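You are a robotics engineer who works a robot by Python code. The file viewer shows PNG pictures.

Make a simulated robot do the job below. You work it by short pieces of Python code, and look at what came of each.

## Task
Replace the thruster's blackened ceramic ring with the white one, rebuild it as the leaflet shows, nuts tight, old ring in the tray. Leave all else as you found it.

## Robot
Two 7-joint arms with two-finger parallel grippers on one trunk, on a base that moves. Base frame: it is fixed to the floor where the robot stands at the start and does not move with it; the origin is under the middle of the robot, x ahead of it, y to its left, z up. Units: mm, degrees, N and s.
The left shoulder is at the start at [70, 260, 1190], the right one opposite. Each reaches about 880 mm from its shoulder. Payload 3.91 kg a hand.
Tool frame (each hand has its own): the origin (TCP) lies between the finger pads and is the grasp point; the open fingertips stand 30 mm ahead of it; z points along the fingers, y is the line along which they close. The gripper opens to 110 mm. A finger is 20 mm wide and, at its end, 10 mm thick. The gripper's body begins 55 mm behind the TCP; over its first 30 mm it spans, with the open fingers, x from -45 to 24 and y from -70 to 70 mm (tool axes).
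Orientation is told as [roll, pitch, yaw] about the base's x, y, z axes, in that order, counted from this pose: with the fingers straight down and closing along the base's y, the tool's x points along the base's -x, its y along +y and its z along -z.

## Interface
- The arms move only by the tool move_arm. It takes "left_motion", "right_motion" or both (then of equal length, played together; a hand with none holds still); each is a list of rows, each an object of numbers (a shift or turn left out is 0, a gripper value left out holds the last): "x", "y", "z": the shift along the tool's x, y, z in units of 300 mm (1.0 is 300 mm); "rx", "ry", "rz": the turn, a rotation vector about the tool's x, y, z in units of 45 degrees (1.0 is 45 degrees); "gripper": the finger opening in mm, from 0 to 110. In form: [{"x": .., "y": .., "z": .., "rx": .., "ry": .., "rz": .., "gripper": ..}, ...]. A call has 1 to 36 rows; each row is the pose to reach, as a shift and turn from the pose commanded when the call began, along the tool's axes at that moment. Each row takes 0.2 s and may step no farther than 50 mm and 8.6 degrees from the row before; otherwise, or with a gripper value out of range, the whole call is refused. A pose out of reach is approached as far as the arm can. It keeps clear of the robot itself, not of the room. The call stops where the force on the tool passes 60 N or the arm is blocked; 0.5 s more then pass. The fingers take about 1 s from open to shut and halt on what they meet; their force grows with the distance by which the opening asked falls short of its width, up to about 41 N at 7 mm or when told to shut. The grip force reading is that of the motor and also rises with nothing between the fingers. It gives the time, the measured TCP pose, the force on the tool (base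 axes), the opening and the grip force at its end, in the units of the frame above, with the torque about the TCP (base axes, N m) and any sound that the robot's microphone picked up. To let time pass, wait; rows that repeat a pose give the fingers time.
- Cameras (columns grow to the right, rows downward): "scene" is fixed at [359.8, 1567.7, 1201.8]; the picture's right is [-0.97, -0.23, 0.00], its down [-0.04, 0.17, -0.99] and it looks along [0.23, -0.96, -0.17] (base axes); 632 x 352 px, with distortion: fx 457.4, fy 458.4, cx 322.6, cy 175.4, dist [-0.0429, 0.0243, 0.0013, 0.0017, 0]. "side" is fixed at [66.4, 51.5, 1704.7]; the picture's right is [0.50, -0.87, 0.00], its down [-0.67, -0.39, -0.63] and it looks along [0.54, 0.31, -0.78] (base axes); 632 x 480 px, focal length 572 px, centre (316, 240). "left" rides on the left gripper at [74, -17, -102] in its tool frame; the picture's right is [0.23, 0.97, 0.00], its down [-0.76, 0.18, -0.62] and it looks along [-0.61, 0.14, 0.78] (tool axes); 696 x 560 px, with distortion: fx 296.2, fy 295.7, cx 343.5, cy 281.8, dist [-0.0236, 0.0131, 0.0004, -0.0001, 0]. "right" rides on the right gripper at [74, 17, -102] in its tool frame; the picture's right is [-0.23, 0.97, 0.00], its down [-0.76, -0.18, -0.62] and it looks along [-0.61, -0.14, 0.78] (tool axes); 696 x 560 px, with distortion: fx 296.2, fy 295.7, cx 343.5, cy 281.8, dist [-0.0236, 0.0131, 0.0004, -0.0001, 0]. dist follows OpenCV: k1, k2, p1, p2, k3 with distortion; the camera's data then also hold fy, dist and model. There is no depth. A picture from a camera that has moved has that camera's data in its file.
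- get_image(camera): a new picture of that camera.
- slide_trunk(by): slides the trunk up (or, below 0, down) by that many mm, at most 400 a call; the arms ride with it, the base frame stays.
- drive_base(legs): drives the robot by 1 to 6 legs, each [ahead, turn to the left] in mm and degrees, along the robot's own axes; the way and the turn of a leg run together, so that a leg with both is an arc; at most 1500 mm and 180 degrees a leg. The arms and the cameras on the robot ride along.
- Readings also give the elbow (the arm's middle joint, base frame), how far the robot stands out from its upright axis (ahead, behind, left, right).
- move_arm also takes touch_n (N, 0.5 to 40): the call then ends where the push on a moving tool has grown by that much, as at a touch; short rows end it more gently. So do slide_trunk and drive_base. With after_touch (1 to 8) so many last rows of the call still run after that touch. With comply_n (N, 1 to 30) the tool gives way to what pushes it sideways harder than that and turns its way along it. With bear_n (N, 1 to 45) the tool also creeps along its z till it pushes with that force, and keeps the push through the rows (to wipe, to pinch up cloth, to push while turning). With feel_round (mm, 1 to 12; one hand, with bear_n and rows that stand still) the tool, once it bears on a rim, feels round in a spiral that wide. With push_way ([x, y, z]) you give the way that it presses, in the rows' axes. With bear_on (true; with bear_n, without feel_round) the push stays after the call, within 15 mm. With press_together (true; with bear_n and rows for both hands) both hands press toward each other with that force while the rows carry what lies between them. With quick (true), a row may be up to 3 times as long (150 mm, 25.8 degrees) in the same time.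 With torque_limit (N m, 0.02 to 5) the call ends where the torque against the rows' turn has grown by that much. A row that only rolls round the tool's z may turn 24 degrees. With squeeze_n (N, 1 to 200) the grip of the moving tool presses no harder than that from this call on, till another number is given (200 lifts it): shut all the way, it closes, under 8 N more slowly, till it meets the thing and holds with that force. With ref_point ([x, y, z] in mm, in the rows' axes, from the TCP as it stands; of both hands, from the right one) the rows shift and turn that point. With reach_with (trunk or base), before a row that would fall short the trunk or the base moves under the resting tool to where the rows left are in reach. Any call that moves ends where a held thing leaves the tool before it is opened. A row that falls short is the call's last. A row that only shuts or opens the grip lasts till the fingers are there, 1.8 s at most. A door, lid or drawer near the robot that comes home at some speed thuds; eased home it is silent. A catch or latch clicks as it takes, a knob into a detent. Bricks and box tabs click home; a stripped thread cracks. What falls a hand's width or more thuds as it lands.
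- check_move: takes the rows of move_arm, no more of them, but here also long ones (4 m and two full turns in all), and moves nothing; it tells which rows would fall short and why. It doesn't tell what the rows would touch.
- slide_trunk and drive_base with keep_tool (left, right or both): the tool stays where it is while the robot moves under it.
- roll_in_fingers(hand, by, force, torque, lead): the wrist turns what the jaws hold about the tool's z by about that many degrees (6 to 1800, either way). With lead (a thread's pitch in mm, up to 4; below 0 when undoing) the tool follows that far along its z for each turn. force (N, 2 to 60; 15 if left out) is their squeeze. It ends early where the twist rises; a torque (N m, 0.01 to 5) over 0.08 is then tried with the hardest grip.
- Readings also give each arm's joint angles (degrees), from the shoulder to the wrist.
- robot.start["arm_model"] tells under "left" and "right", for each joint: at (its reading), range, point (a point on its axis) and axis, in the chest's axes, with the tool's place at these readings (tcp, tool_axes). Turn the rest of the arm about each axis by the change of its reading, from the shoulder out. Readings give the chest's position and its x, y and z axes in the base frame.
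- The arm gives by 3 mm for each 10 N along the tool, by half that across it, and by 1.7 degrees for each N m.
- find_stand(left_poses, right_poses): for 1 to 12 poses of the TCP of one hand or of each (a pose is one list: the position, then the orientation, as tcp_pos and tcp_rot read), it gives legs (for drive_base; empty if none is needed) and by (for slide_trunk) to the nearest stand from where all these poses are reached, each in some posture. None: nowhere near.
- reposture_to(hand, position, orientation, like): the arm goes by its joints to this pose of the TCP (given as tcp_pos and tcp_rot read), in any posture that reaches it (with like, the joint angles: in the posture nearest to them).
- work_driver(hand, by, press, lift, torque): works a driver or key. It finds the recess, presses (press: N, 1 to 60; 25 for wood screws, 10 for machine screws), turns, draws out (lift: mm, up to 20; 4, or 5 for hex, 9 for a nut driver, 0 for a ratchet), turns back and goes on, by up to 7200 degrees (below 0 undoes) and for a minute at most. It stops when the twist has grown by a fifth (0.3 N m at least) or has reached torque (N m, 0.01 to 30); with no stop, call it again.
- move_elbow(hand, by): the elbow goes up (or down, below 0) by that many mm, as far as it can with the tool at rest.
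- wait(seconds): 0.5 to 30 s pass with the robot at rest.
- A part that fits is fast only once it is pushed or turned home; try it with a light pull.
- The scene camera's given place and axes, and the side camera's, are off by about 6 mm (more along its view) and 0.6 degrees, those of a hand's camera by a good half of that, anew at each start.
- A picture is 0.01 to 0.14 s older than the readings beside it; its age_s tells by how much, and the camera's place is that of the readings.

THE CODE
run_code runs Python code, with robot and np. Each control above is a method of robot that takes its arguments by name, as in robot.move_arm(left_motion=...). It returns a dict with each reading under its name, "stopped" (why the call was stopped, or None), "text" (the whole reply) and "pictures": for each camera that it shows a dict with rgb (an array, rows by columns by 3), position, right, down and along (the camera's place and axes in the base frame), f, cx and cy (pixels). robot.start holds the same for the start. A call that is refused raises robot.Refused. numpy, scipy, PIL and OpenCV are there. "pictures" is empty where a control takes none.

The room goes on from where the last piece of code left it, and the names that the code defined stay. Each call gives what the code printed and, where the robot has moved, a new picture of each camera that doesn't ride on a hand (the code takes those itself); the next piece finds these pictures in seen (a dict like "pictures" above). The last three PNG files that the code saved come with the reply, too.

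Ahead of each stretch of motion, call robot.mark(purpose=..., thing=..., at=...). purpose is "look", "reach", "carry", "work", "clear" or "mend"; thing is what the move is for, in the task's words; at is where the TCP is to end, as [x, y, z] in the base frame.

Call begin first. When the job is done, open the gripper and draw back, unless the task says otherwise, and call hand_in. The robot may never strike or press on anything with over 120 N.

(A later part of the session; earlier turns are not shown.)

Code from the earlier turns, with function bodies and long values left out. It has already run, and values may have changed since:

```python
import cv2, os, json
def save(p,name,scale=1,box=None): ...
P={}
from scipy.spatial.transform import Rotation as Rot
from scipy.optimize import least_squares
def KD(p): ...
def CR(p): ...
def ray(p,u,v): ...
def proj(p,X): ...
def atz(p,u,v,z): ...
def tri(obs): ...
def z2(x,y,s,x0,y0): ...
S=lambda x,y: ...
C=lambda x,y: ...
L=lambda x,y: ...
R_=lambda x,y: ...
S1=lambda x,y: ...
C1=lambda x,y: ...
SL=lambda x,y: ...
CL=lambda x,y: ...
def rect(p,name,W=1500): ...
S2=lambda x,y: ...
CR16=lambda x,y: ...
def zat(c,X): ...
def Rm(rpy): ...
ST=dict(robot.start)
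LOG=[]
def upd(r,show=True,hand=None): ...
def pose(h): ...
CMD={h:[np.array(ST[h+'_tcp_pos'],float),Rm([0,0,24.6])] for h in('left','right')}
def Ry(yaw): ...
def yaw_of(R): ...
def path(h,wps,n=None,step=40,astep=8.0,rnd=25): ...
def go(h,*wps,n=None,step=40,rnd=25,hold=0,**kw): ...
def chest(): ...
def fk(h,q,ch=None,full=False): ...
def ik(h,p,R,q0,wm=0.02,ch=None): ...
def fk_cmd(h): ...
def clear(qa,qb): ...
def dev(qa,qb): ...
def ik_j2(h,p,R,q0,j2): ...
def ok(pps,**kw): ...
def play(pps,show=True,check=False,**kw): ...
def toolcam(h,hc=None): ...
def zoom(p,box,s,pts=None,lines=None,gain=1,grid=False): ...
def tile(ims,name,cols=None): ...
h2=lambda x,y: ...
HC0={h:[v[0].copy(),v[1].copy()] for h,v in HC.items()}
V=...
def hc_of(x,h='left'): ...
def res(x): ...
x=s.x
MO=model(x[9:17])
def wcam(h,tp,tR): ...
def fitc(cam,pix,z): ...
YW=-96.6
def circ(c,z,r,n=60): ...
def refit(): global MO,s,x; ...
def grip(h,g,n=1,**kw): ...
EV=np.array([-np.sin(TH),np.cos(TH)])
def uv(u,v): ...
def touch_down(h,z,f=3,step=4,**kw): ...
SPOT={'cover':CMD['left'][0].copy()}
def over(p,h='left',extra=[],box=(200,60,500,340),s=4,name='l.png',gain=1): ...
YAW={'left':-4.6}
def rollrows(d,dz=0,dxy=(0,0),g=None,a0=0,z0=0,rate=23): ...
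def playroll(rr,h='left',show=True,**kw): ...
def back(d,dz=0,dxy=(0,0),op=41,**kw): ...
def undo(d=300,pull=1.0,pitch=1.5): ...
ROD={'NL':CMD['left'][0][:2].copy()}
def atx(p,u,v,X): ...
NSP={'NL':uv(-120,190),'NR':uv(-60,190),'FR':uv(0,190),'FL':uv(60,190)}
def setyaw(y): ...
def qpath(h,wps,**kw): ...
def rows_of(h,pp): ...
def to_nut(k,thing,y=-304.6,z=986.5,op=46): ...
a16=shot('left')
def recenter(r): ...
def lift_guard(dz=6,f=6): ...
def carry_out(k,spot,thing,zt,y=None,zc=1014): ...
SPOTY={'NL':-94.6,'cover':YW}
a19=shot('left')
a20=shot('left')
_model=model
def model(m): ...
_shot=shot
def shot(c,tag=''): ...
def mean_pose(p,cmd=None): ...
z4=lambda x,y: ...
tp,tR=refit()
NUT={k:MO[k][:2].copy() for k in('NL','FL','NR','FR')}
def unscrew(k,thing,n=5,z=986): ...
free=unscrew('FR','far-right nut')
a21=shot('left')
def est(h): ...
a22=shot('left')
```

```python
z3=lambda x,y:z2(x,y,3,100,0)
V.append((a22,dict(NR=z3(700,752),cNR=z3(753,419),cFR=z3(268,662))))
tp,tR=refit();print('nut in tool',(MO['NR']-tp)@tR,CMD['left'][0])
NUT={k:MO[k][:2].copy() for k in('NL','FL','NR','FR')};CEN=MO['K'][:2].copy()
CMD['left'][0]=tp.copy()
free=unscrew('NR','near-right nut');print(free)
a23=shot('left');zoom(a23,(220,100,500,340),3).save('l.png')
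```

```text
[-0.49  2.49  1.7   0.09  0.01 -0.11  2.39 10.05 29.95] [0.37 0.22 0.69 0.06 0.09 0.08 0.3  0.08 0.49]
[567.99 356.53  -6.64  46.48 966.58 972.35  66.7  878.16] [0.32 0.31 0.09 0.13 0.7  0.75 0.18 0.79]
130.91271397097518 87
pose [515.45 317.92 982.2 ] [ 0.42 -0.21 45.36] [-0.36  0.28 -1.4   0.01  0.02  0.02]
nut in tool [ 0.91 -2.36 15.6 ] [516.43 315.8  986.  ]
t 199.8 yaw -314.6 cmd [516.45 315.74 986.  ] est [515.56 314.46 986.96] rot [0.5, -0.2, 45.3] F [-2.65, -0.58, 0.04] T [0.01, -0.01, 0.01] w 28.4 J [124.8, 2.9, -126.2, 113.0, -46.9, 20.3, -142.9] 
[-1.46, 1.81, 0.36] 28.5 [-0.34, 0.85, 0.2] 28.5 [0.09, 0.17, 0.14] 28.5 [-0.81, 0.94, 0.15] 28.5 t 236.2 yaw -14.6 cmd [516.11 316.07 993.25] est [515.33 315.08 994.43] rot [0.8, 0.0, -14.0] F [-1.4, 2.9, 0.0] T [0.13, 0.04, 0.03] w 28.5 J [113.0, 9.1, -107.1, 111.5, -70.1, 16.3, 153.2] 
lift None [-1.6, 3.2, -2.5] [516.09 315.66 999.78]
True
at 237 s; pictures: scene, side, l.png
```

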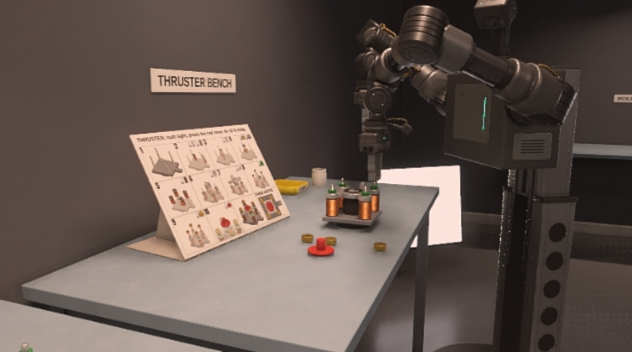

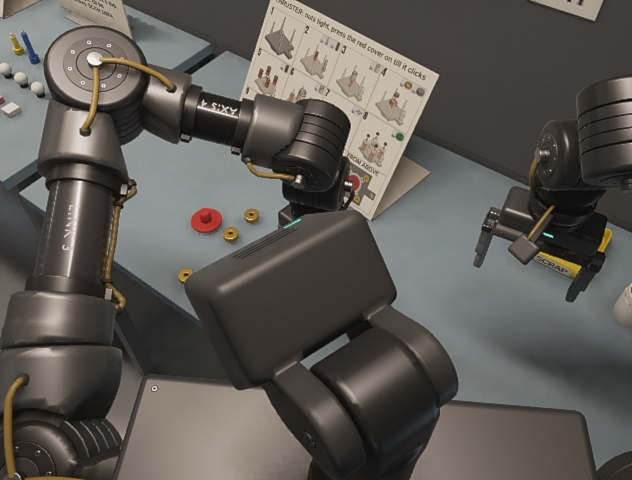

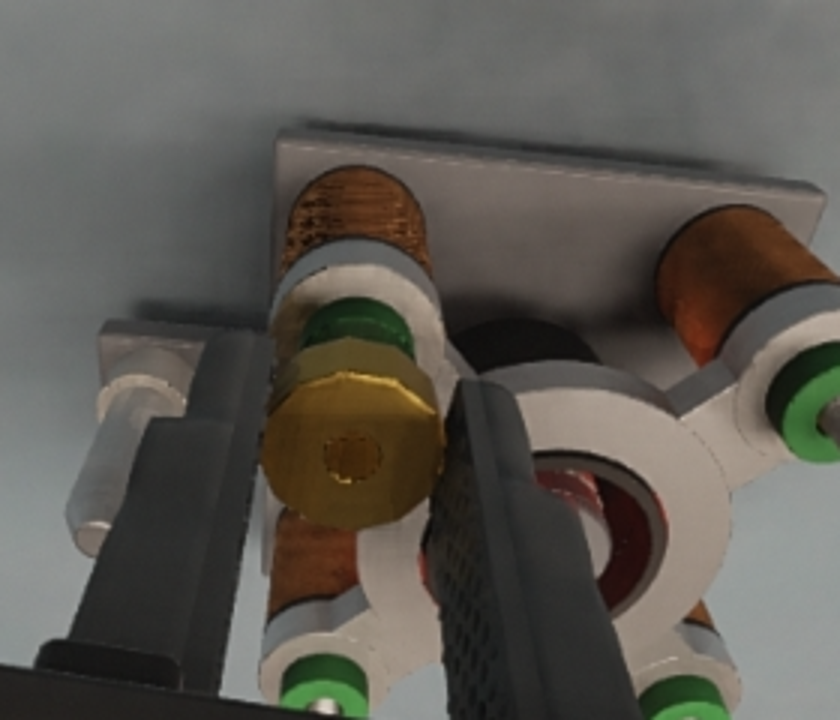

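```python
r=lift_guard(8)
if r['stopped'] is None and np.linalg.norm(r['left_ft_force'])<2.5:
    carry_out('NR',NSP['NR'],'near-right nut',881,zc=1016)
a24=shot('left');zoom(a24,(220,100,500,340),3).save('l.png')
```

```text
lift None [0.9, 0.4, -0.7] [ 515.22  313.11 1008.33]
CMD resync left stopped in row 2 (left hand): the force on the tool changed by as much as was asked; the commanded pose now lies on the row's line, as far along as the tool got
touch at [530.58 551.7  891.24]
True [-0.7, 0.1, 0.2] 28.0 None
at 242 s; pictures: scene, side, l.png
```

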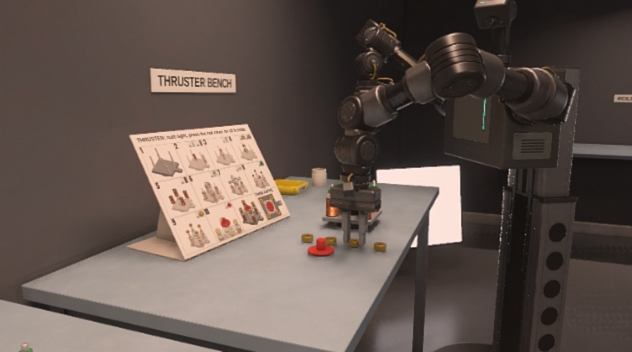

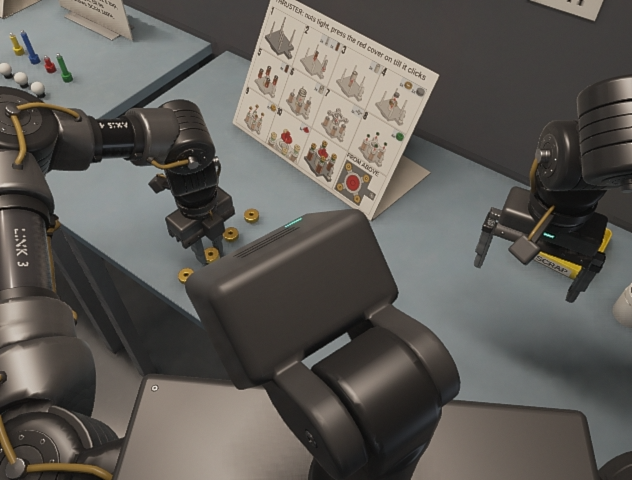

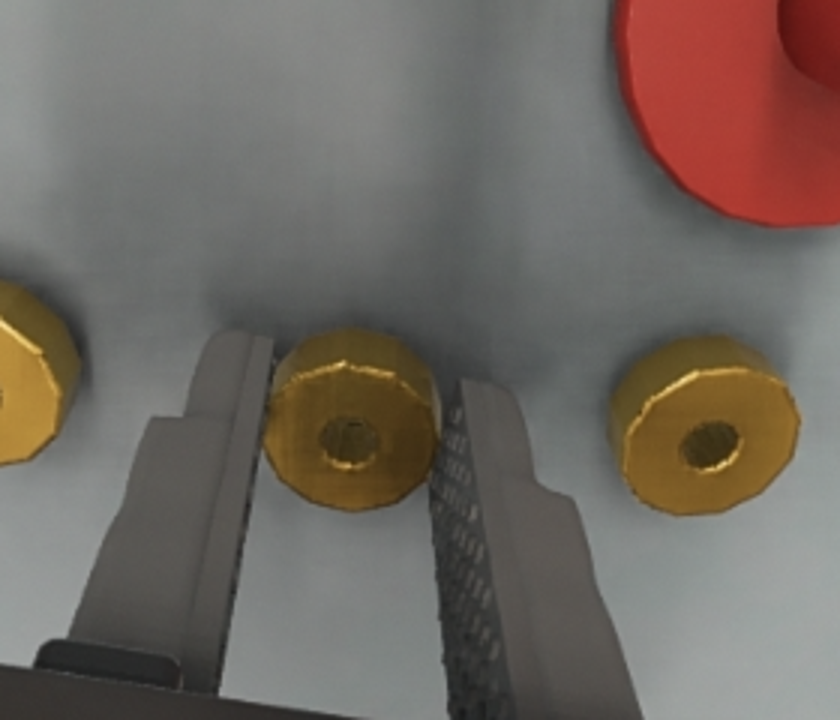

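```python
def edge_fit(p,cam,c0,z0,r,free_z=True,w=4,ang=None,sign=0,it=4,free_r=False,ch=None):
    """fit a level circle (in cam's frame) to the strongest nearby image edge"""
    from scipy.ndimage import map_coordinates,gaussian_filter
    I=gaussian_filter(np.log(p['rgb'].astype(float)+12),(.6,.6,0)) if ch is None else gaussian_filter(ch,.6)[...,None]
    a=np.radians(np.arange(0,360,5) if ang is None else np.array(ang));q=np.array([c0[0],c0[1],z0,r],float)
    ring=lambda q,dr=0:proj(cam,np.c_[q[0]+(q[3]+dr)*np.cos(a),q[1]+(q[3]+dr)*np.sin(a),np.full(len(a),q[2])])
    for k in range(it):
        u=ring(q);t=ring(q,0);a=a+1e-3;t=ring(q)-u;a=a-1e-3;n=np.c_[t[:,1],-t[:,0]];n/=np.linalg.norm(n,axis=1)[:,None]
        n*=np.sign(((ring(q,.5)-u)*n).sum(1))[:,None]
        ww=w if k==0 else max(1.5,w/2**k);ss=np.arange(-ww,ww+.01,.125);X=u[:,None,:]+ss[None,:,None]*n[:,None,:]
        pr=np.stack([map_coordinates(I[...,c],[X[...,1],X[...,0]],order=3,mode='nearest') for c in range(I.shape[2])],-1)
        G=np.gradient(pr,axis=1);g=np.linalg.norm(G,axis=2) if sign==0 else sign*G.sum(2)
        j=g.argmax(1);E=X[np.arange(len(a)),j];gm=g.max(1);wt=np.clip(gm/np.median(gm),0,1)
        idx=[0,1]+([2] if free_z else [])+([3] if free_r else [])
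        def f(v):
            qq=q.copy();qq[idx]=v;return ((ring(qq)-E)*n).sum(1)*wt
        s_=least_squares(f,q[idx],loss='soft_l1',f_scale=.3);q[idx]=s_.x
    return q,np.median(np.abs(s_.fun)),ring(q)
tc=toolcam('left');ims=[]
for p,px in((a23,(353,457)),(a24,(351,440)),(a24,(710,443)),(a21,(353,453)),(a19,(355,447))):
    c0=atz(tc,*z2(*px,3,220,100),18 if p is not a24 else 24)
    q,e,rg=edge_fit(p,tc,c0,c0[2],14.6);print(q,e)
    c=rg.mean(0).astype(int);ims.append(zoom(p,(c[0]-45,c[1]-50,c[0]+45,c[1]+40),4,None,[rg],gain=1.4))
tile(ims,'l.png',3)
print(ST['left_tcp_pos'],ST['left_tcp_rot'],CMD['left'][0]);print(LOG[-2]['left_tcp_pos'],LOG[-2]['left_width'],LOG[-2]['left_ft_force'],LOG[-3]['left_width'],LOG[-3]['left_tcp_rot'],[l.get('heard') for l in LOG[-6:]])
```

```text
[-1.47  0.01 18.9  14.6 ] 0.2938870820569795
[-4.39  0.13 27.68 14.6 ] 0.25506372281157697
[ 9.06 58.83 26.59 14.6 ] 0.23772050535370715
[-0.4   0.02 18.35 14.6 ] 0.24970240594661258
[ 0.92 -0.21 17.39 14.6 ] 0.3245983367286841
[530.5, 551.0, 891.4] [0.1, 0.3, -104.2] [530.42 551.87 891.24]
[530.5, 551.1, 891.4] 28.0 [0.8, 0.4, 2.3] 28.0 [0.4, 0.0, -14.3] [None, None, None, None, None, None]
at 242 s; pictures: l.png
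```

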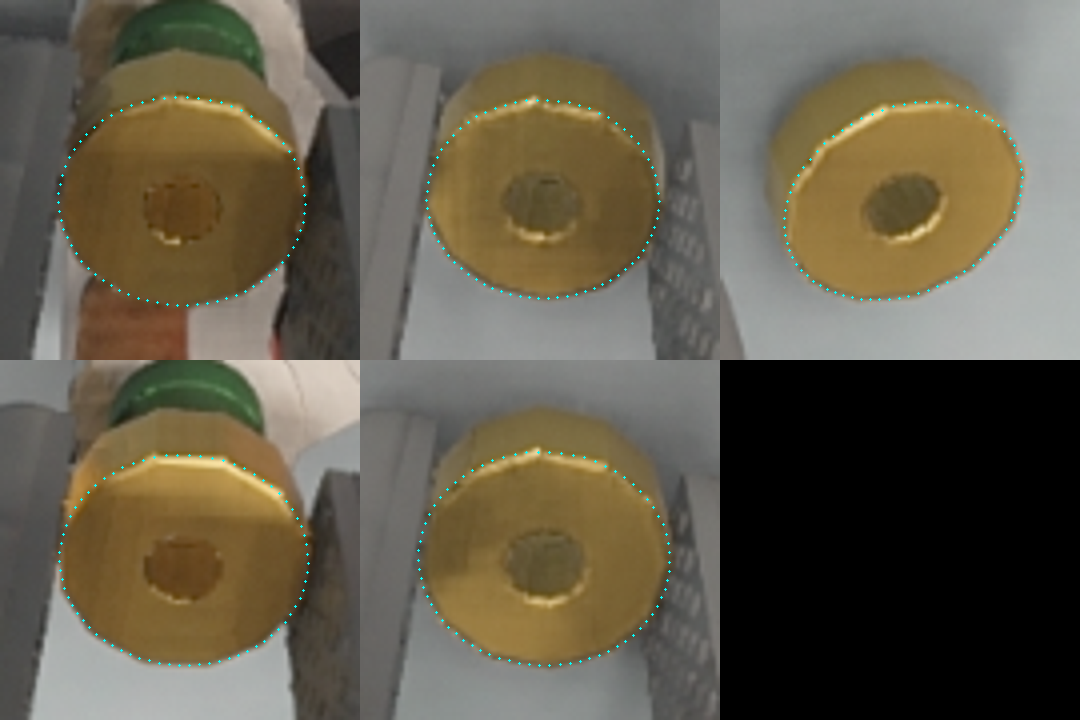

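```python
def view_pose(k):
    p=V[k][0];d=x[17+6*k:23+6*k];tp,tR=mean_pose(p);return tp+d[:3],Rot.from_rotvec(np.radians(d[3:])).as_matrix()@tR
def fit_known_c(cam,pix,c):
    def f(q):
        W=np.array([atz(cam,u,v,q[0]) for u,v in pix]);return np.hypot(W[:,0]-c[0],W[:,1]-c[1])-q[1]
    s_=least_squares(f,[945,15]);return s_.x,np.abs(s_.fun).max()
c22=wcam('left',*view_pose(len(V)-1));c20=wcam('left',*view_pose(len(V)-2))
z3=lambda x,y:z2(x,y,3,100,0)
print('spacer top FR',fit_known_c(c22,[z3(*q) for q in[(213,875),(230,843),(262,836),(305,852),(332,890),(325,915),(300,926),(228,902)]],NUT['FR']))
print('spacer top NL',fit_known_c(c20,[h2(*q) for q in[(991,650),(1003,630),(1035,622),(1060,635),(1008,669)]],NUT['NL']))
print('boss top FR',fit_known_c(c22,[z3(*q) for q in[(204,825),(225,797),(270,786),(320,797),(362,825)]],NUT['FR']))
print('spider top',fit_known_c(c20,[h2(*q) for q in[(800,442),(870,421),(930,427),(985,458),(1011,515),(1000,562),(910,633),(728,560)]],CEN))
print('spider hole',fit_known_c(c20,[h2(*q) for q in[(835,479),(890,469),(940,484),(963,525),(945,576),(895,607)]],CEN))
print('pole top',fit_known_c(c22,[z3(*q) for q in[(535,925),(560,892),(605,884),(655,897),(677,932),(655,970),(605,982),(555,966)]],CEN))
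print('plate: coil foot',fit_known_c(c22,[z3(*q) for q in[(315,660),(335,643),(365,638),(410,652),(443,690)]],NUT['FR']))
print('coil top',fit_known_c(c22,[z3(*q) for q in[(262,750),(300,747),(350,760),(392,793)]],NUT['FR']))
print('ring foot',fit_known_c(wcam('left',*view_pose(6)),[z2(*q,4,200,60) for q in[(680,655),(745,644),(810,662),(850,695),(866,730)]],CEN))
```

```text
spacer top FR (array([951.85,  11.47]), np.float64(0.3906108747866579))
spacer top NL (array([951.29,  11.32]), np.float64(0.9044799170199109))
boss top FR (array([941.97,  16.58]), np.float64(0.7355037771272173))
spider top (array([942.17,  42.39]), np.float64(1.3625336693817687))
spider hole (array([942.35,  28.33]), np.float64(0.6409181554322068))
pole top (array([943.71,  15.27]), np.float64(0.6532784356745136))
plate: coil foot (array([1081.61,  143.79]), np.float64(5.0107473725802265e-11))
coil top (array([928.36,  17.06]), np.float64(1.1190692089732153))
ring foot (array([1081.59,  135.65]), np.float64(5.684341886080802e-14))
at 242 s; pictures: none, as the robot has not moved
```

```python
from scipy.ndimage import map_coordinates,gaussian_filter
def green(p):
    a=p['rgb'].astype(float)+4;return (a[...,1]-a[...,0])/a.sum(2)
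def brass(p):
    a=p['rgb'].astype(float)+4;return (a[...,1]-a[...,2])/a.sum(2)
def sil_fit(p,cam,ch,c0,zb,zt,r,w=8,near=65,far=(95,180),free=(0,1)):
    """fit a standing cylinder's outline (near half of its foot, far half of its top); ch is high inside"""
    I=gaussian_filter(ch,.7);d=cam['position'][:2]-np.array(c0[:2]);a0=np.arctan2(d[1],d[0])
    an=np.radians(np.arange(-near,near+1,5)) if near else np.zeros(0);af=np.radians(np.arange(far[0],far[1]+1,5));af=np.r_[af,-af]
    a=a0+np.r_[an,af];zz=np.r_[np.full(len(an),zb),np.full(len(af),zt)]
    q=np.array([c0[0],c0[1],0,r],float);idx=list(free)
    ring=lambda q,dr=0,da=0:proj(cam,np.c_[q[0]+(q[3]+dr)*np.cos(a+da),q[1]+(q[3]+dr)*np.sin(a+da),zz+q[2]])
    for ww in(w,w/2,2,1.5):
        u=ring(q);t=ring(q,0,1e-3)-u;n=np.c_[t[:,1],-t[:,0]];n/=np.linalg.norm(n,axis=1)[:,None];n*=np.sign(((ring(q,.5)-u)*n).sum(1))[:,None]
        ss=np.arange(-ww,ww+.01,.125);X=u[:,None,:]+ss[None,:,None]*n[:,None,:]
        g=-np.gradient(map_coordinates(I,[X[...,1],X[...,0]],order=3,mode='nearest'),axis=1)
        j=g.argmax(1);E=X[np.arange(len(a)),j];gm=g.max(1);wt=np.clip(gm/np.percentile(gm,60),0,1)**2
        def f(v):
            qq=q.copy();qq[idx]=v;return ((ring(qq)-E)*n).sum(1)*wt
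        s_=least_squares(f,q[idx],loss='cauchy' if ww<3 else 'soft_l1',f_scale=.5);q[idx]=s_.x
    return q,float(np.median(np.abs(s_.fun))),ring(q)
def crop_at(p,rg,s=4,h=45,pts=None,gain=1.4):
    c=rg.mean(0).astype(int);return zoom(p,(c[0]-h,c[1]-h,c[0]+h,c[1]+h),s,pts,[rg],gain=gain)
def travel_in(t,z,y=YW,op=None,zc=1012,mark=None):
    """from a spot on the bench to above the thruster and down to z"""
    p=CMD['left'][0].copy();y0=YAW['left'];d=t-p[:2]
    for s_ in np.linspace(0,1,41):
        if (p[:2]+s_*d-CEN)@EV<112: break
    go('left',([*p[:2],p[2]+30],y0,op),([*(p[:2]+s_*d*.9),zc],y0+(y-y0)*.5,op),([*t,zc],y,op),([*t,z],y,op),rnd=10,show=False);setyaw(y)
def release(op,thing):
    p=CMD['left'][0];robot.mark(purpose='clear',thing=thing,at=[*p[:2],p[2]+30]);grip('left',op,show=False)
SSP={'NL':uv(-120,130),'NR':uv(-65,130),'FR':uv(-10,130),'FL':uv(45,130)}
release(42,'near-right nut')
robot.mark(purpose='reach',thing='near-left green spacer',at=[*NUT['NL'],974])
travel_in(NUT['NL'],978,op=42)
def see_spacer(k):
    p=shot('left');tp,tR=mean_pose(p);cam=wcam('left',tp,tR)
    q,e,rg=sil_fit(p,cam,green(p),NUT[k],942,951.7,11.2,far=(95,150))
    print(k,'pose',tp,yaw_of(tR),'cmd',CMD['left'][0],'spacer off',q[:2]-NUT[k],'res',round(e,2))
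    return p,tp,q,e,rg
p,tp,q,e,rg=see_spacer('NL');crop_at(p,rg,5,80).save('l.png')
```

```text
NL pose [526.76 405.73 976.26] [ -0.08   0.36 -96.87] cmd [527.2  408.07 978.  ] spacer off [ 0.25 -2.3 ] res 0.31
at 245 s; pictures: scene, side, l.png
```

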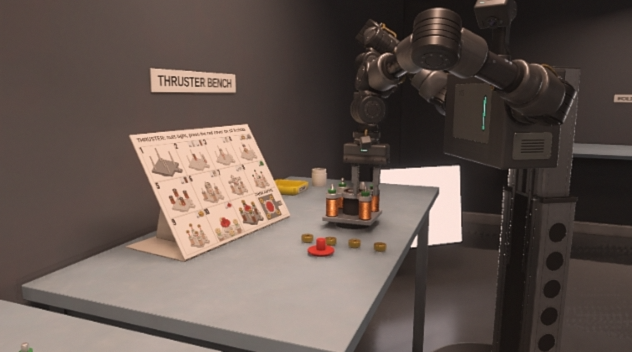

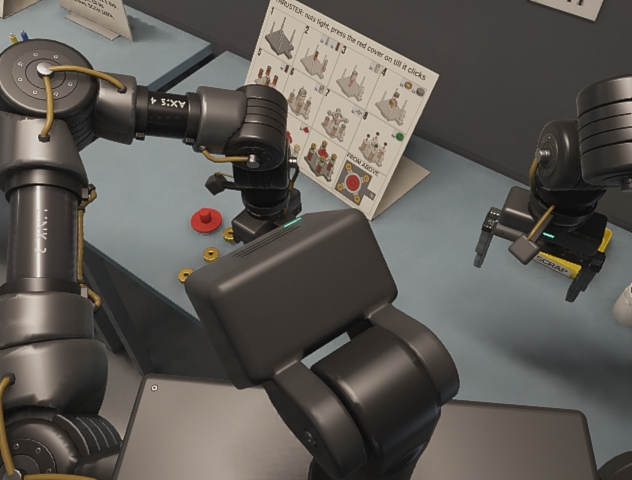

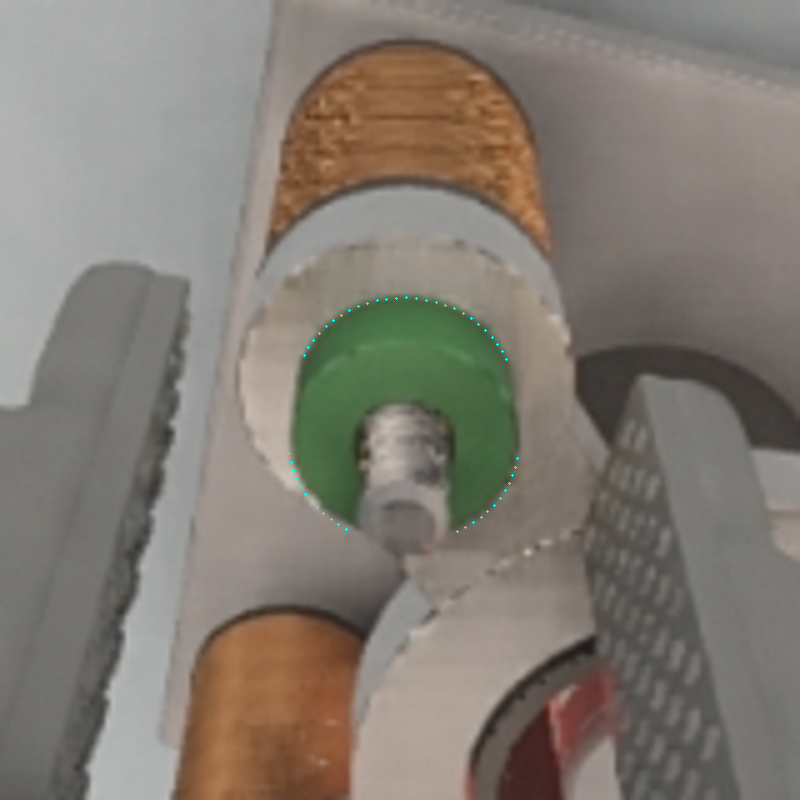

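```python
a25=p;sc=shot('scene')
tile([zoom(P['scene'],(315,185,390,235),10),zoom(sc,(315,185,390,235),10)],'sc.png',1)
g0=P['scene']['rgb'][200:230,318:386].astype(np.float32).mean(2);g1=sc['rgb'][200:230,318:386].astype(np.float32).mean(2)
Wm=np.eye(2,3,dtype=np.float32);print(cv2.findTransformECC(g0,g1,Wm,cv2.MOTION_TRANSLATION,(3,100,1e-6),None,1))
cam=wcam('left',*mean_pose(a25))
zoom(a25,(250,130,600,380),4,proj(cam,list(MO.values())),gain=1.3).save('l.png')
print(a25['tp'],a25['fk'][0],a25['position']-a25['tR']@HC0['left'][0],ST['chest position'],ST['robot x, y, heading'])
```

```text
(0.975896273912497, array([[1.  , 0.  , 0.01],
       [0.  , 1.  , 0.09]], dtype=float32))
[526.5 405.1 976.2] [527.15 406.27 976.65] [526.56 405.92 975.85] [133.3, 68.7, 1190.3] [135.1, 67.8, 24.7]
at 245 s; pictures: sc.png, l.png
```

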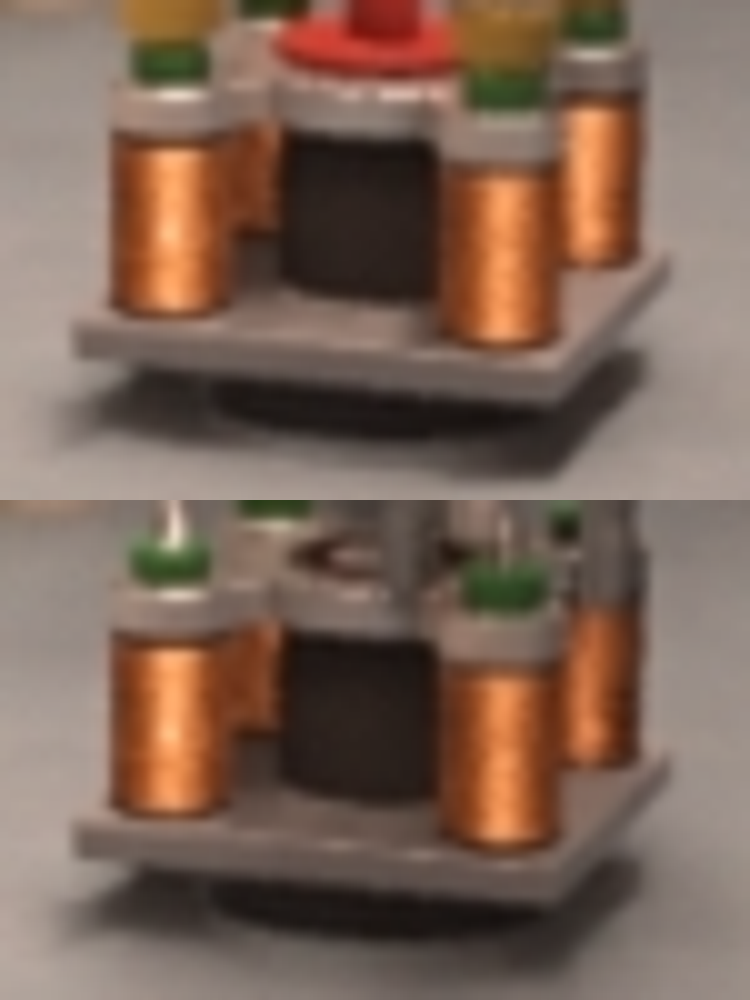

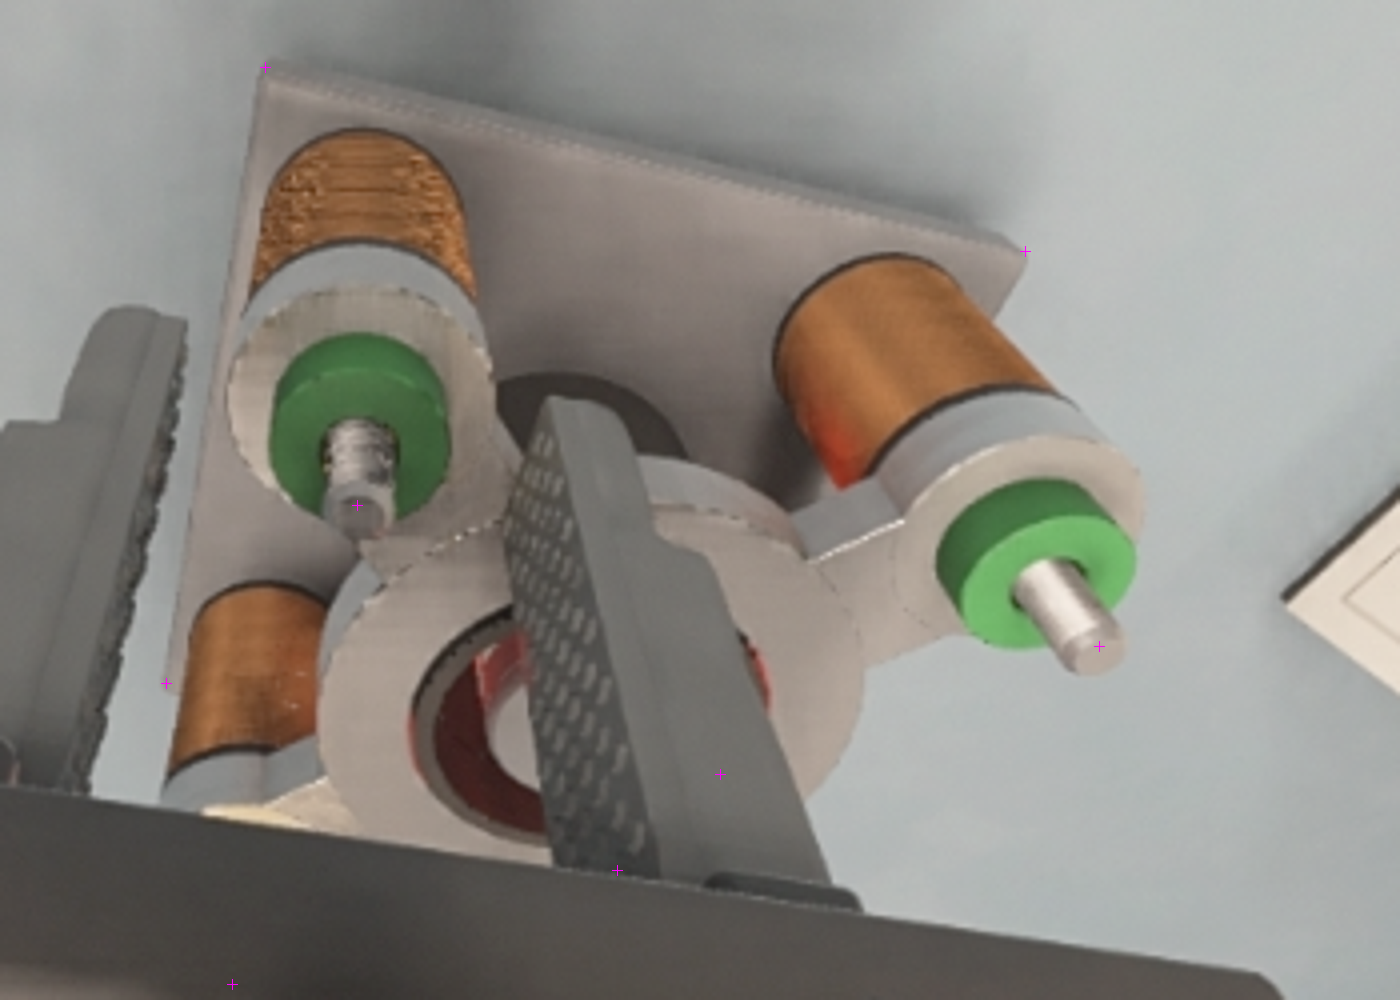

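```python
z4=lambda x,y:z2(x,y,4,250,130)
V.append((a25,dict(NL=z4(357,515),FL=z4(1099,655),cNL=z4(264,76),cFL=z4(1028,261),cNR=z4(165,690))))
tp,tR=refit();NUT={k:MO[k][:2].copy() for k in('NL','FL','NR','FR')};CEN=MO['K'][:2].copy()
cam=wcam('left',tp,tR);print(CMD['left'][0],(MO['NL']-tp)@tR)
print('top FL',fit_known_c(cam,[z4(*q) for q in[(960,605),(975,555),(1020,522),(1075,513),(1122,535),(1136,565),(1115,608),(1020,648),(975,635)]],NUT['FL']))
print('foot FL',fit_known_c(cam,[z4(*q) for q in[(937,565),(955,520),(1000,487),(1050,479),(1085,490)]],NUT['FL']))
print('top NL',fit_known_c(cam,[z4(*q) for q in[(270,440),(290,390),(360,365),(430,390),(451,440),(430,495),(295,500)]],NUT['NL']))
print('boss FL',fit_known_c(cam,[z4(*q) for q in[(891,570),(905,520),(960,465),(1040,436),(1110,448),(1143,490),(925,625)]],NUT['FL']))
print('boss NL',fit_known_c(cam,[z4(*q) for q in[(228,390),(260,320),(365,286),(460,320),(497,400),(270,485)]],NUT['NL']))
print('hole FL',fit_known_c(cam,[z4(*q) for q in[(1011,592),(1025,565),(1055,556),(1080,566),(1020,607)]],NUT['FL']))
for k in('NL','FL'): print(sil_fit(a25,cam,green(a25),NUT[k],942,951.7,11.2,far=(95,150),free=(0,1,3))[:2],NUT[k])
```

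```text
[-0.43  2.51  1.62  0.08  0.01 -0.12  2.44 10.06 29.96] [0.36 0.21 0.68 0.06 0.09 0.08 0.3  0.08 0.49]
[567.95 356.44  -6.65  46.48 966.67 972.52  66.7  878.52] [0.3  0.3  0.09 0.13 0.69 0.74 0.18 0.77]
139.5964459339872 97
pose [526.71 406.44 975.57] [ -0.11   0.4  -96.85] [-0.05  0.71 -0.69  0.04  0.02  0.02]
[527.2  408.07 978.  ] [1.53 0.28 8.9 ]
top FL (array([951.7 ,  11.28]), np.float64(0.7029123073607941))
foot FL (array([942.99,  10.78]), np.float64(0.10901520746573823))
top NL (array([951.9 ,  11.03]), np.float64(0.4121019764560341))
boss FL (array([942.33,  16.86]), np.float64(0.1271400841946253))
boss NL (array([942.25,  16.85]), np.float64(0.632542157680529))
hole FL (array([951.69,   4.5 ]), np.float64(0.19146787752012528))
(array([527.38, 407.38,   0.  ,  10.71]), 0.09294431329265479) [527.16 407.99]
(array([620.26, 396.61,   0.  ,  10.68]), 0.10855353453018292) [619.5  397.23]
at 245 s; pictures: none, as the robot has not moved
```

```python
tc=toolcam('left')
def held_spacer(p,zb=31.6):
    q,e,rg=sil_fit(p,toolcam('left'),green(p),(0,0),zb,zb-9.6,10.8,far=(110,180),near=50)
    return q,e,rg
def take_spacer(k,target,thing):
    pp=path('left',[([*target,973.9],YW,30)]);pp+=[(pp[-1][0],pp[-1][1],0)]*3
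    r=play({'left':pp},show=False);print('grip',r['left_mean force'],r['left_width'])
    c=recenter(r);t=target+c
    robot.mark(purpose='carry',thing=thing,at=[*SSP[k],882])
    go('left',([*t,1008],),step=14,show=False);print('lifted',ST['left_ft_force'],ST['left_width'])
    return shot('left')
CMD['left'][0]=tp.copy()
p=take_spacer('NL',NUT['NL']+[.2,-.4],'near-left green spacer')
q,e,rg=held_spacer(p);print(q,e);crop_at(p,rg,5,80).save('l.png')
```

```text
grip [-0.05, 0.03, 0.49] 20.5
lifted [0.4, -0.6, -0.1] 20.5
[-0.42 -0.24  0.   10.8 ] 0.2532789116179143
at 247 s; pictures: scene, side, l.png
```

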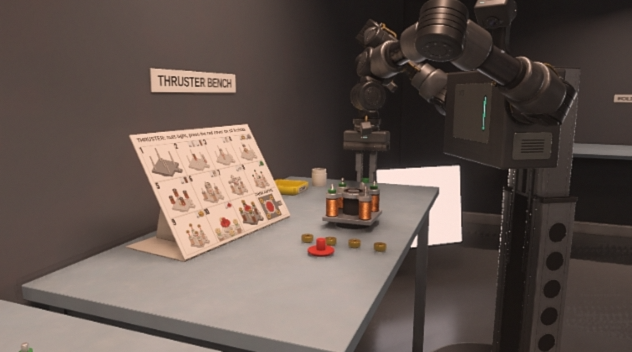

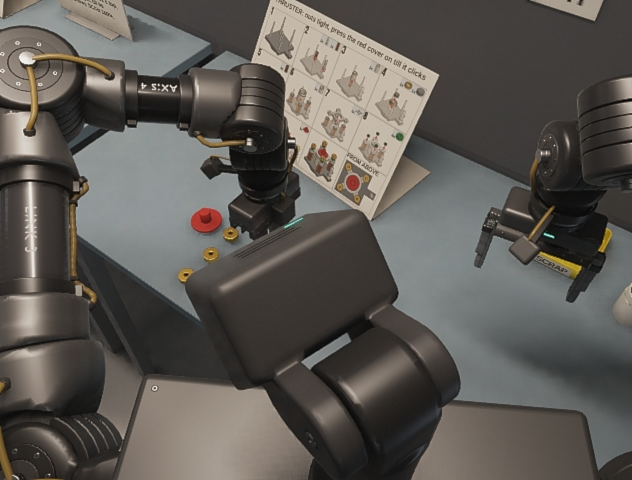

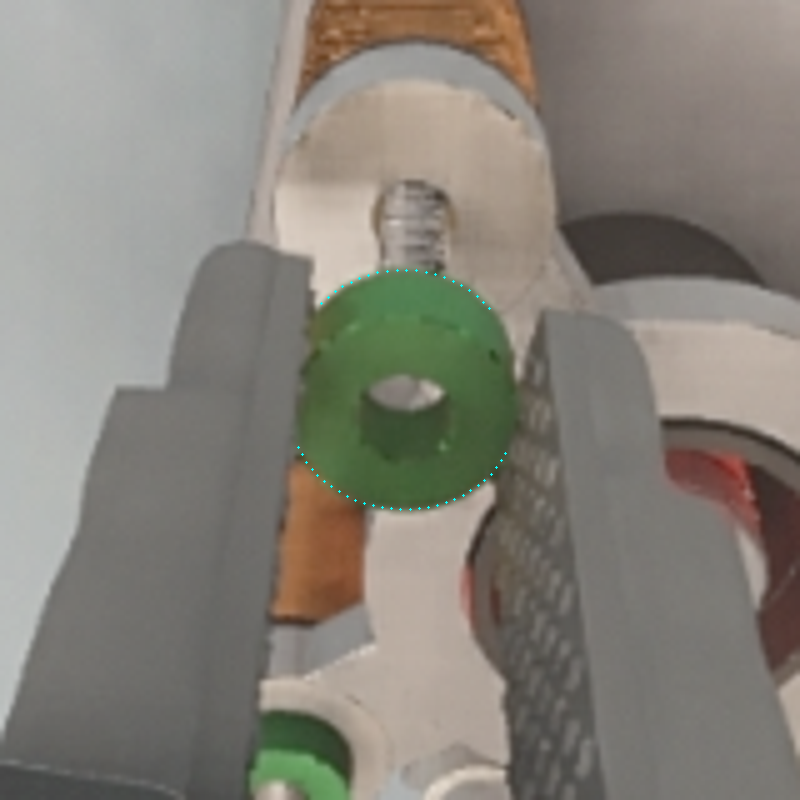

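```python
def carry_low(key,spot,thing,zt,y=YW):
    p=CMD['left'][0].copy();d=spot-p[:2]
    for t in np.linspace(0,1,41):
        if (p[:2]+t*d-CEN)@EV>100: break
    go('left',([*(p[:2]+t*d),p[2]],y),([*spot,zt+55],y),([*spot,zt+6],y),rnd=12,show=False);setyaw(y)
    r=touch_down('left',zt-6,show=False);SPOT[key]=CMD['left'][0].copy();SPOTY[key]=y
    print(key,r['stopped'] is not None,ST['left_ft_force'],ST['left_width'],r.get('heard'))
NAME={'NL':'near-left','NR':'near-right','FL':'far-left','FR':'far-right'}
ims=[];prev='NL'
for k in('FL','FR','NR'):
    carry_low('s'+prev,SSP[prev],NAME[prev]+' green spacer',882)
    p=shot('left');q,e,rg=held_spacer(p);print(' on bench',q,e);ims.append(crop_at(p,rg,3,55))
    release(38,NAME[prev]+' green spacer')
    robot.mark(purpose='reach',thing=NAME[k]+' green spacer',at=[*NUT[k],974])
    travel_in(NUT[k],979,op=38,zc=1010)
    p=shot('left');tp,tR=mean_pose(p);cam=wcam('left',tp,tR)
    q,e,rg=sil_fit(p,cam,green(p),NUT[k],942.4,952,10.8,far=(95,150));ims.append(crop_at(p,rg,3,55))
    print(k,'pose',tp,yaw_of(tR),'off',q[:2]-NUT[k],e)
    if np.linalg.norm(q[:2]-NUT[k])>3 or e>.5: print('check');break
    CMD['left'][0]=tp-np.r_[q[:2]-NUT[k],0]
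    p=take_spacer(k,NUT[k],NAME[k]+' green spacer');q,e,rg=held_spacer(p);print(' held',q,e);ims.append(crop_at(p,rg,3,55))
    prev=k
    if abs(ST['left_width']-20.5)>1 or e>.6: print('check');break
tile(ims,'l.png',3)
```

```text
CMD resync left stopped in row 3 (left hand): the force on the tool changed by as much as was asked; the commanded pose now lies on the row's line, as far along as the tool got
touch at [464.06 499.91 881.69]
sNL True [0.0, 0.0, -0.4] 20.5 None
 on bench [-0.48 -0.07  0.   10.8 ] 0.11921386956422382
FL pose [618.43 396.31 976.16] [  0.07   0.39 -96.48] off [-0.33 -1.29] 0.10676148918147219
grip [0.23, 0.81, 1.41] 20.6
lifted [0.2, -0.3, 0.2] 20.6
 held [ 0.98 -0.25  0.   10.8 ] 0.25425372317397965
CMD resync left stopped in row 3 (left hand): the force on the tool changed by as much as was asked; the commanded pose now lies on the row's line, as far along as the tool got
touch at [629.04 481.26 881.91]
sFL True [-0.2, 0.2, 0.5] 20.6 None
 on bench [ 1.13 -0.21  0.   10.8 ] 0.23757139118961673
FR pose [610.12 303.59 978.56] [  0.08   0.43 -96.49] off [-0.3   0.06] 0.10158759176898666
grip [0.61, -0.65, 5.32] 20.8
lifted [0.2, -0.2, 0.2] 20.8
 held [ 1.42 -0.22  0.   10.8 ] 0.2180530323030053
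CMD resync left stopped in row 3 (left hand): the force on the tool changed by as much as was asked; the commanded pose now lies on the row's line, as far along as the tool got
touch at [573.3  489.33 881.81]
sFR True [0.3, -0.1, 0.8] 20.8 None
 on bench [ 1.38 -0.2   0.   10.8 ] 0.12070873584039986
NR pose [515.73 317.97 977.63] [ -0.04   0.37 -96.47] off [ 1.41 -0.38] 0.11687164590406426
grip [-0.1, 0.11, 0.4] 20.6
lifted [-0.6, 0.0, 0.1] 20.6
 held [ 0.53  0.06  0.   10.8 ] 0.0981604388610243
at 275 s; pictures: scene, side, l.png
```

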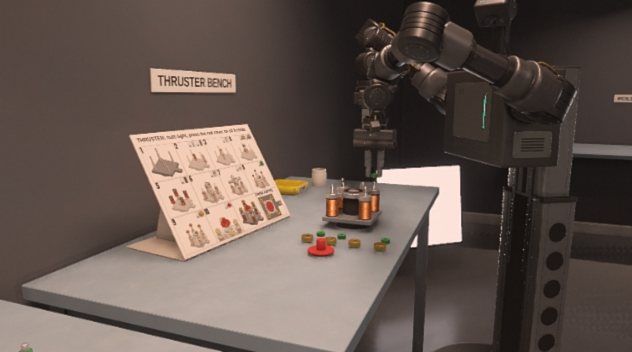

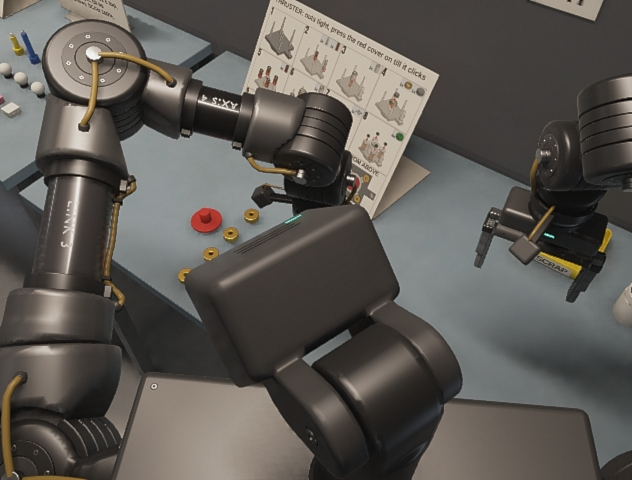

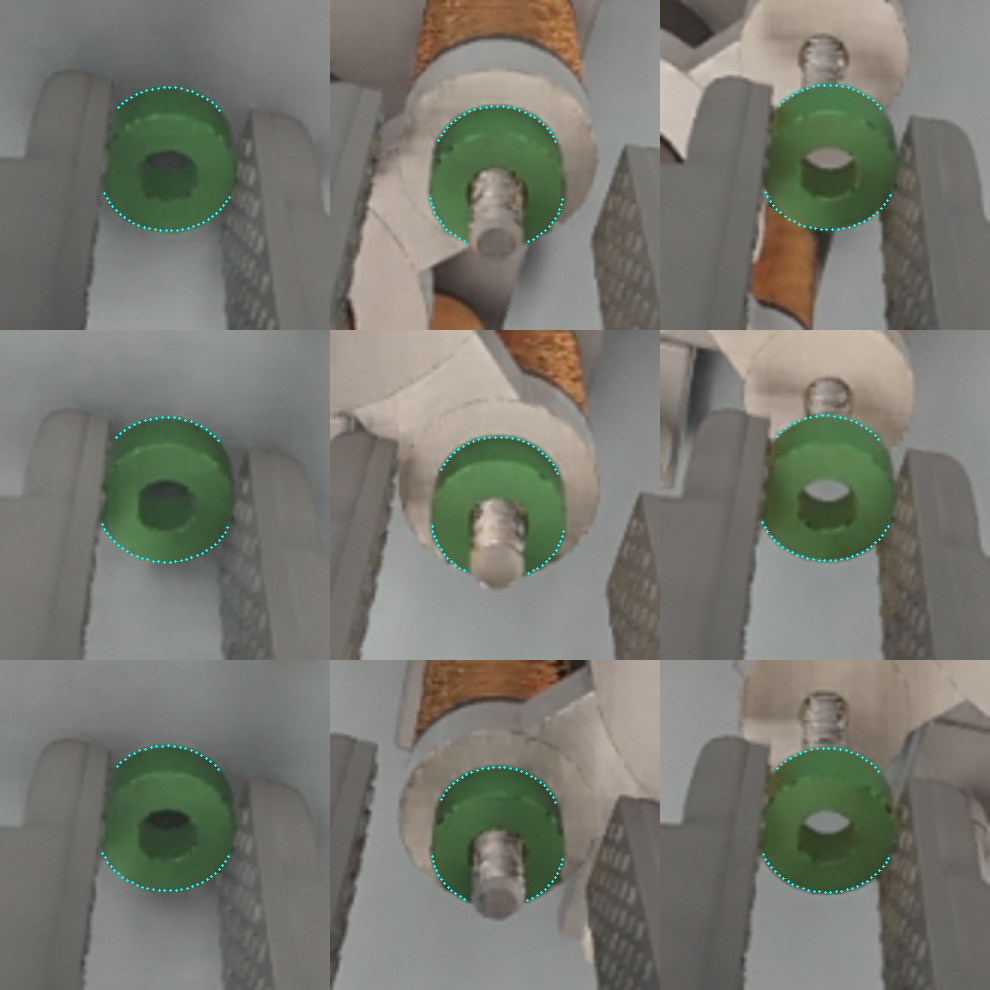

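```python
carry_low('sNR',SSP['NR'],'near-right green spacer',882)
release(38,'near-right green spacer')
robot.mark(purpose='reach',thing='spider plate',at=[*CEN,960])
p=CMD['left'][0].copy();d=CEN-p[:2]
go('left',([*p[:2],p[2]+35],YW,38),([*(p[:2]+.12*d),1010],YW,102),([*CEN,1012],YW,102),([*CEN,975],YW,102),rnd=10)
a26=shot('left');cam=wcam('left',*mean_pose(a26))
zoom(a26,(170,20,560,370),3.5,proj(cam,list(MO.values())),[proj(cam,circ(CEN,942.3,42.3))],gain=1.2).save('l.png')
```

```text
CMD resync left stopped in row 3 (left hand): the force on the tool changed by as much as was asked; the commanded pose now lies on the row's line, as far along as the tool got
touch at [519.94 492.2  879.85]
sNR True [0.5, -1.0, -0.1] 20.6 None
time: 281.2 | left_tcp_pos: [569.8, 353.6, 975.2] | left_tcp_rot: [-0.1, 0.4, -96.4] | left_ft_force: [-0.6, 0.2, 0.6] | left_torque: [-0.02, -0.02, -0.01] | left_width: 101.6 | left_grip_force: 0.1 | left_joint angles: [110.1, 8.9, -112.4, 97.4, -68.8, 17.1, 56.7] | left joints allow a turn about the tool's z of: [240.0, -120.0]
  cmd left [567.95 356.44 975.  ] [  0.    0.  -96.6] meas-cmd [ 1.85 -2.84  0.2 ]
at 281 s; pictures: scene, side, l.png
```

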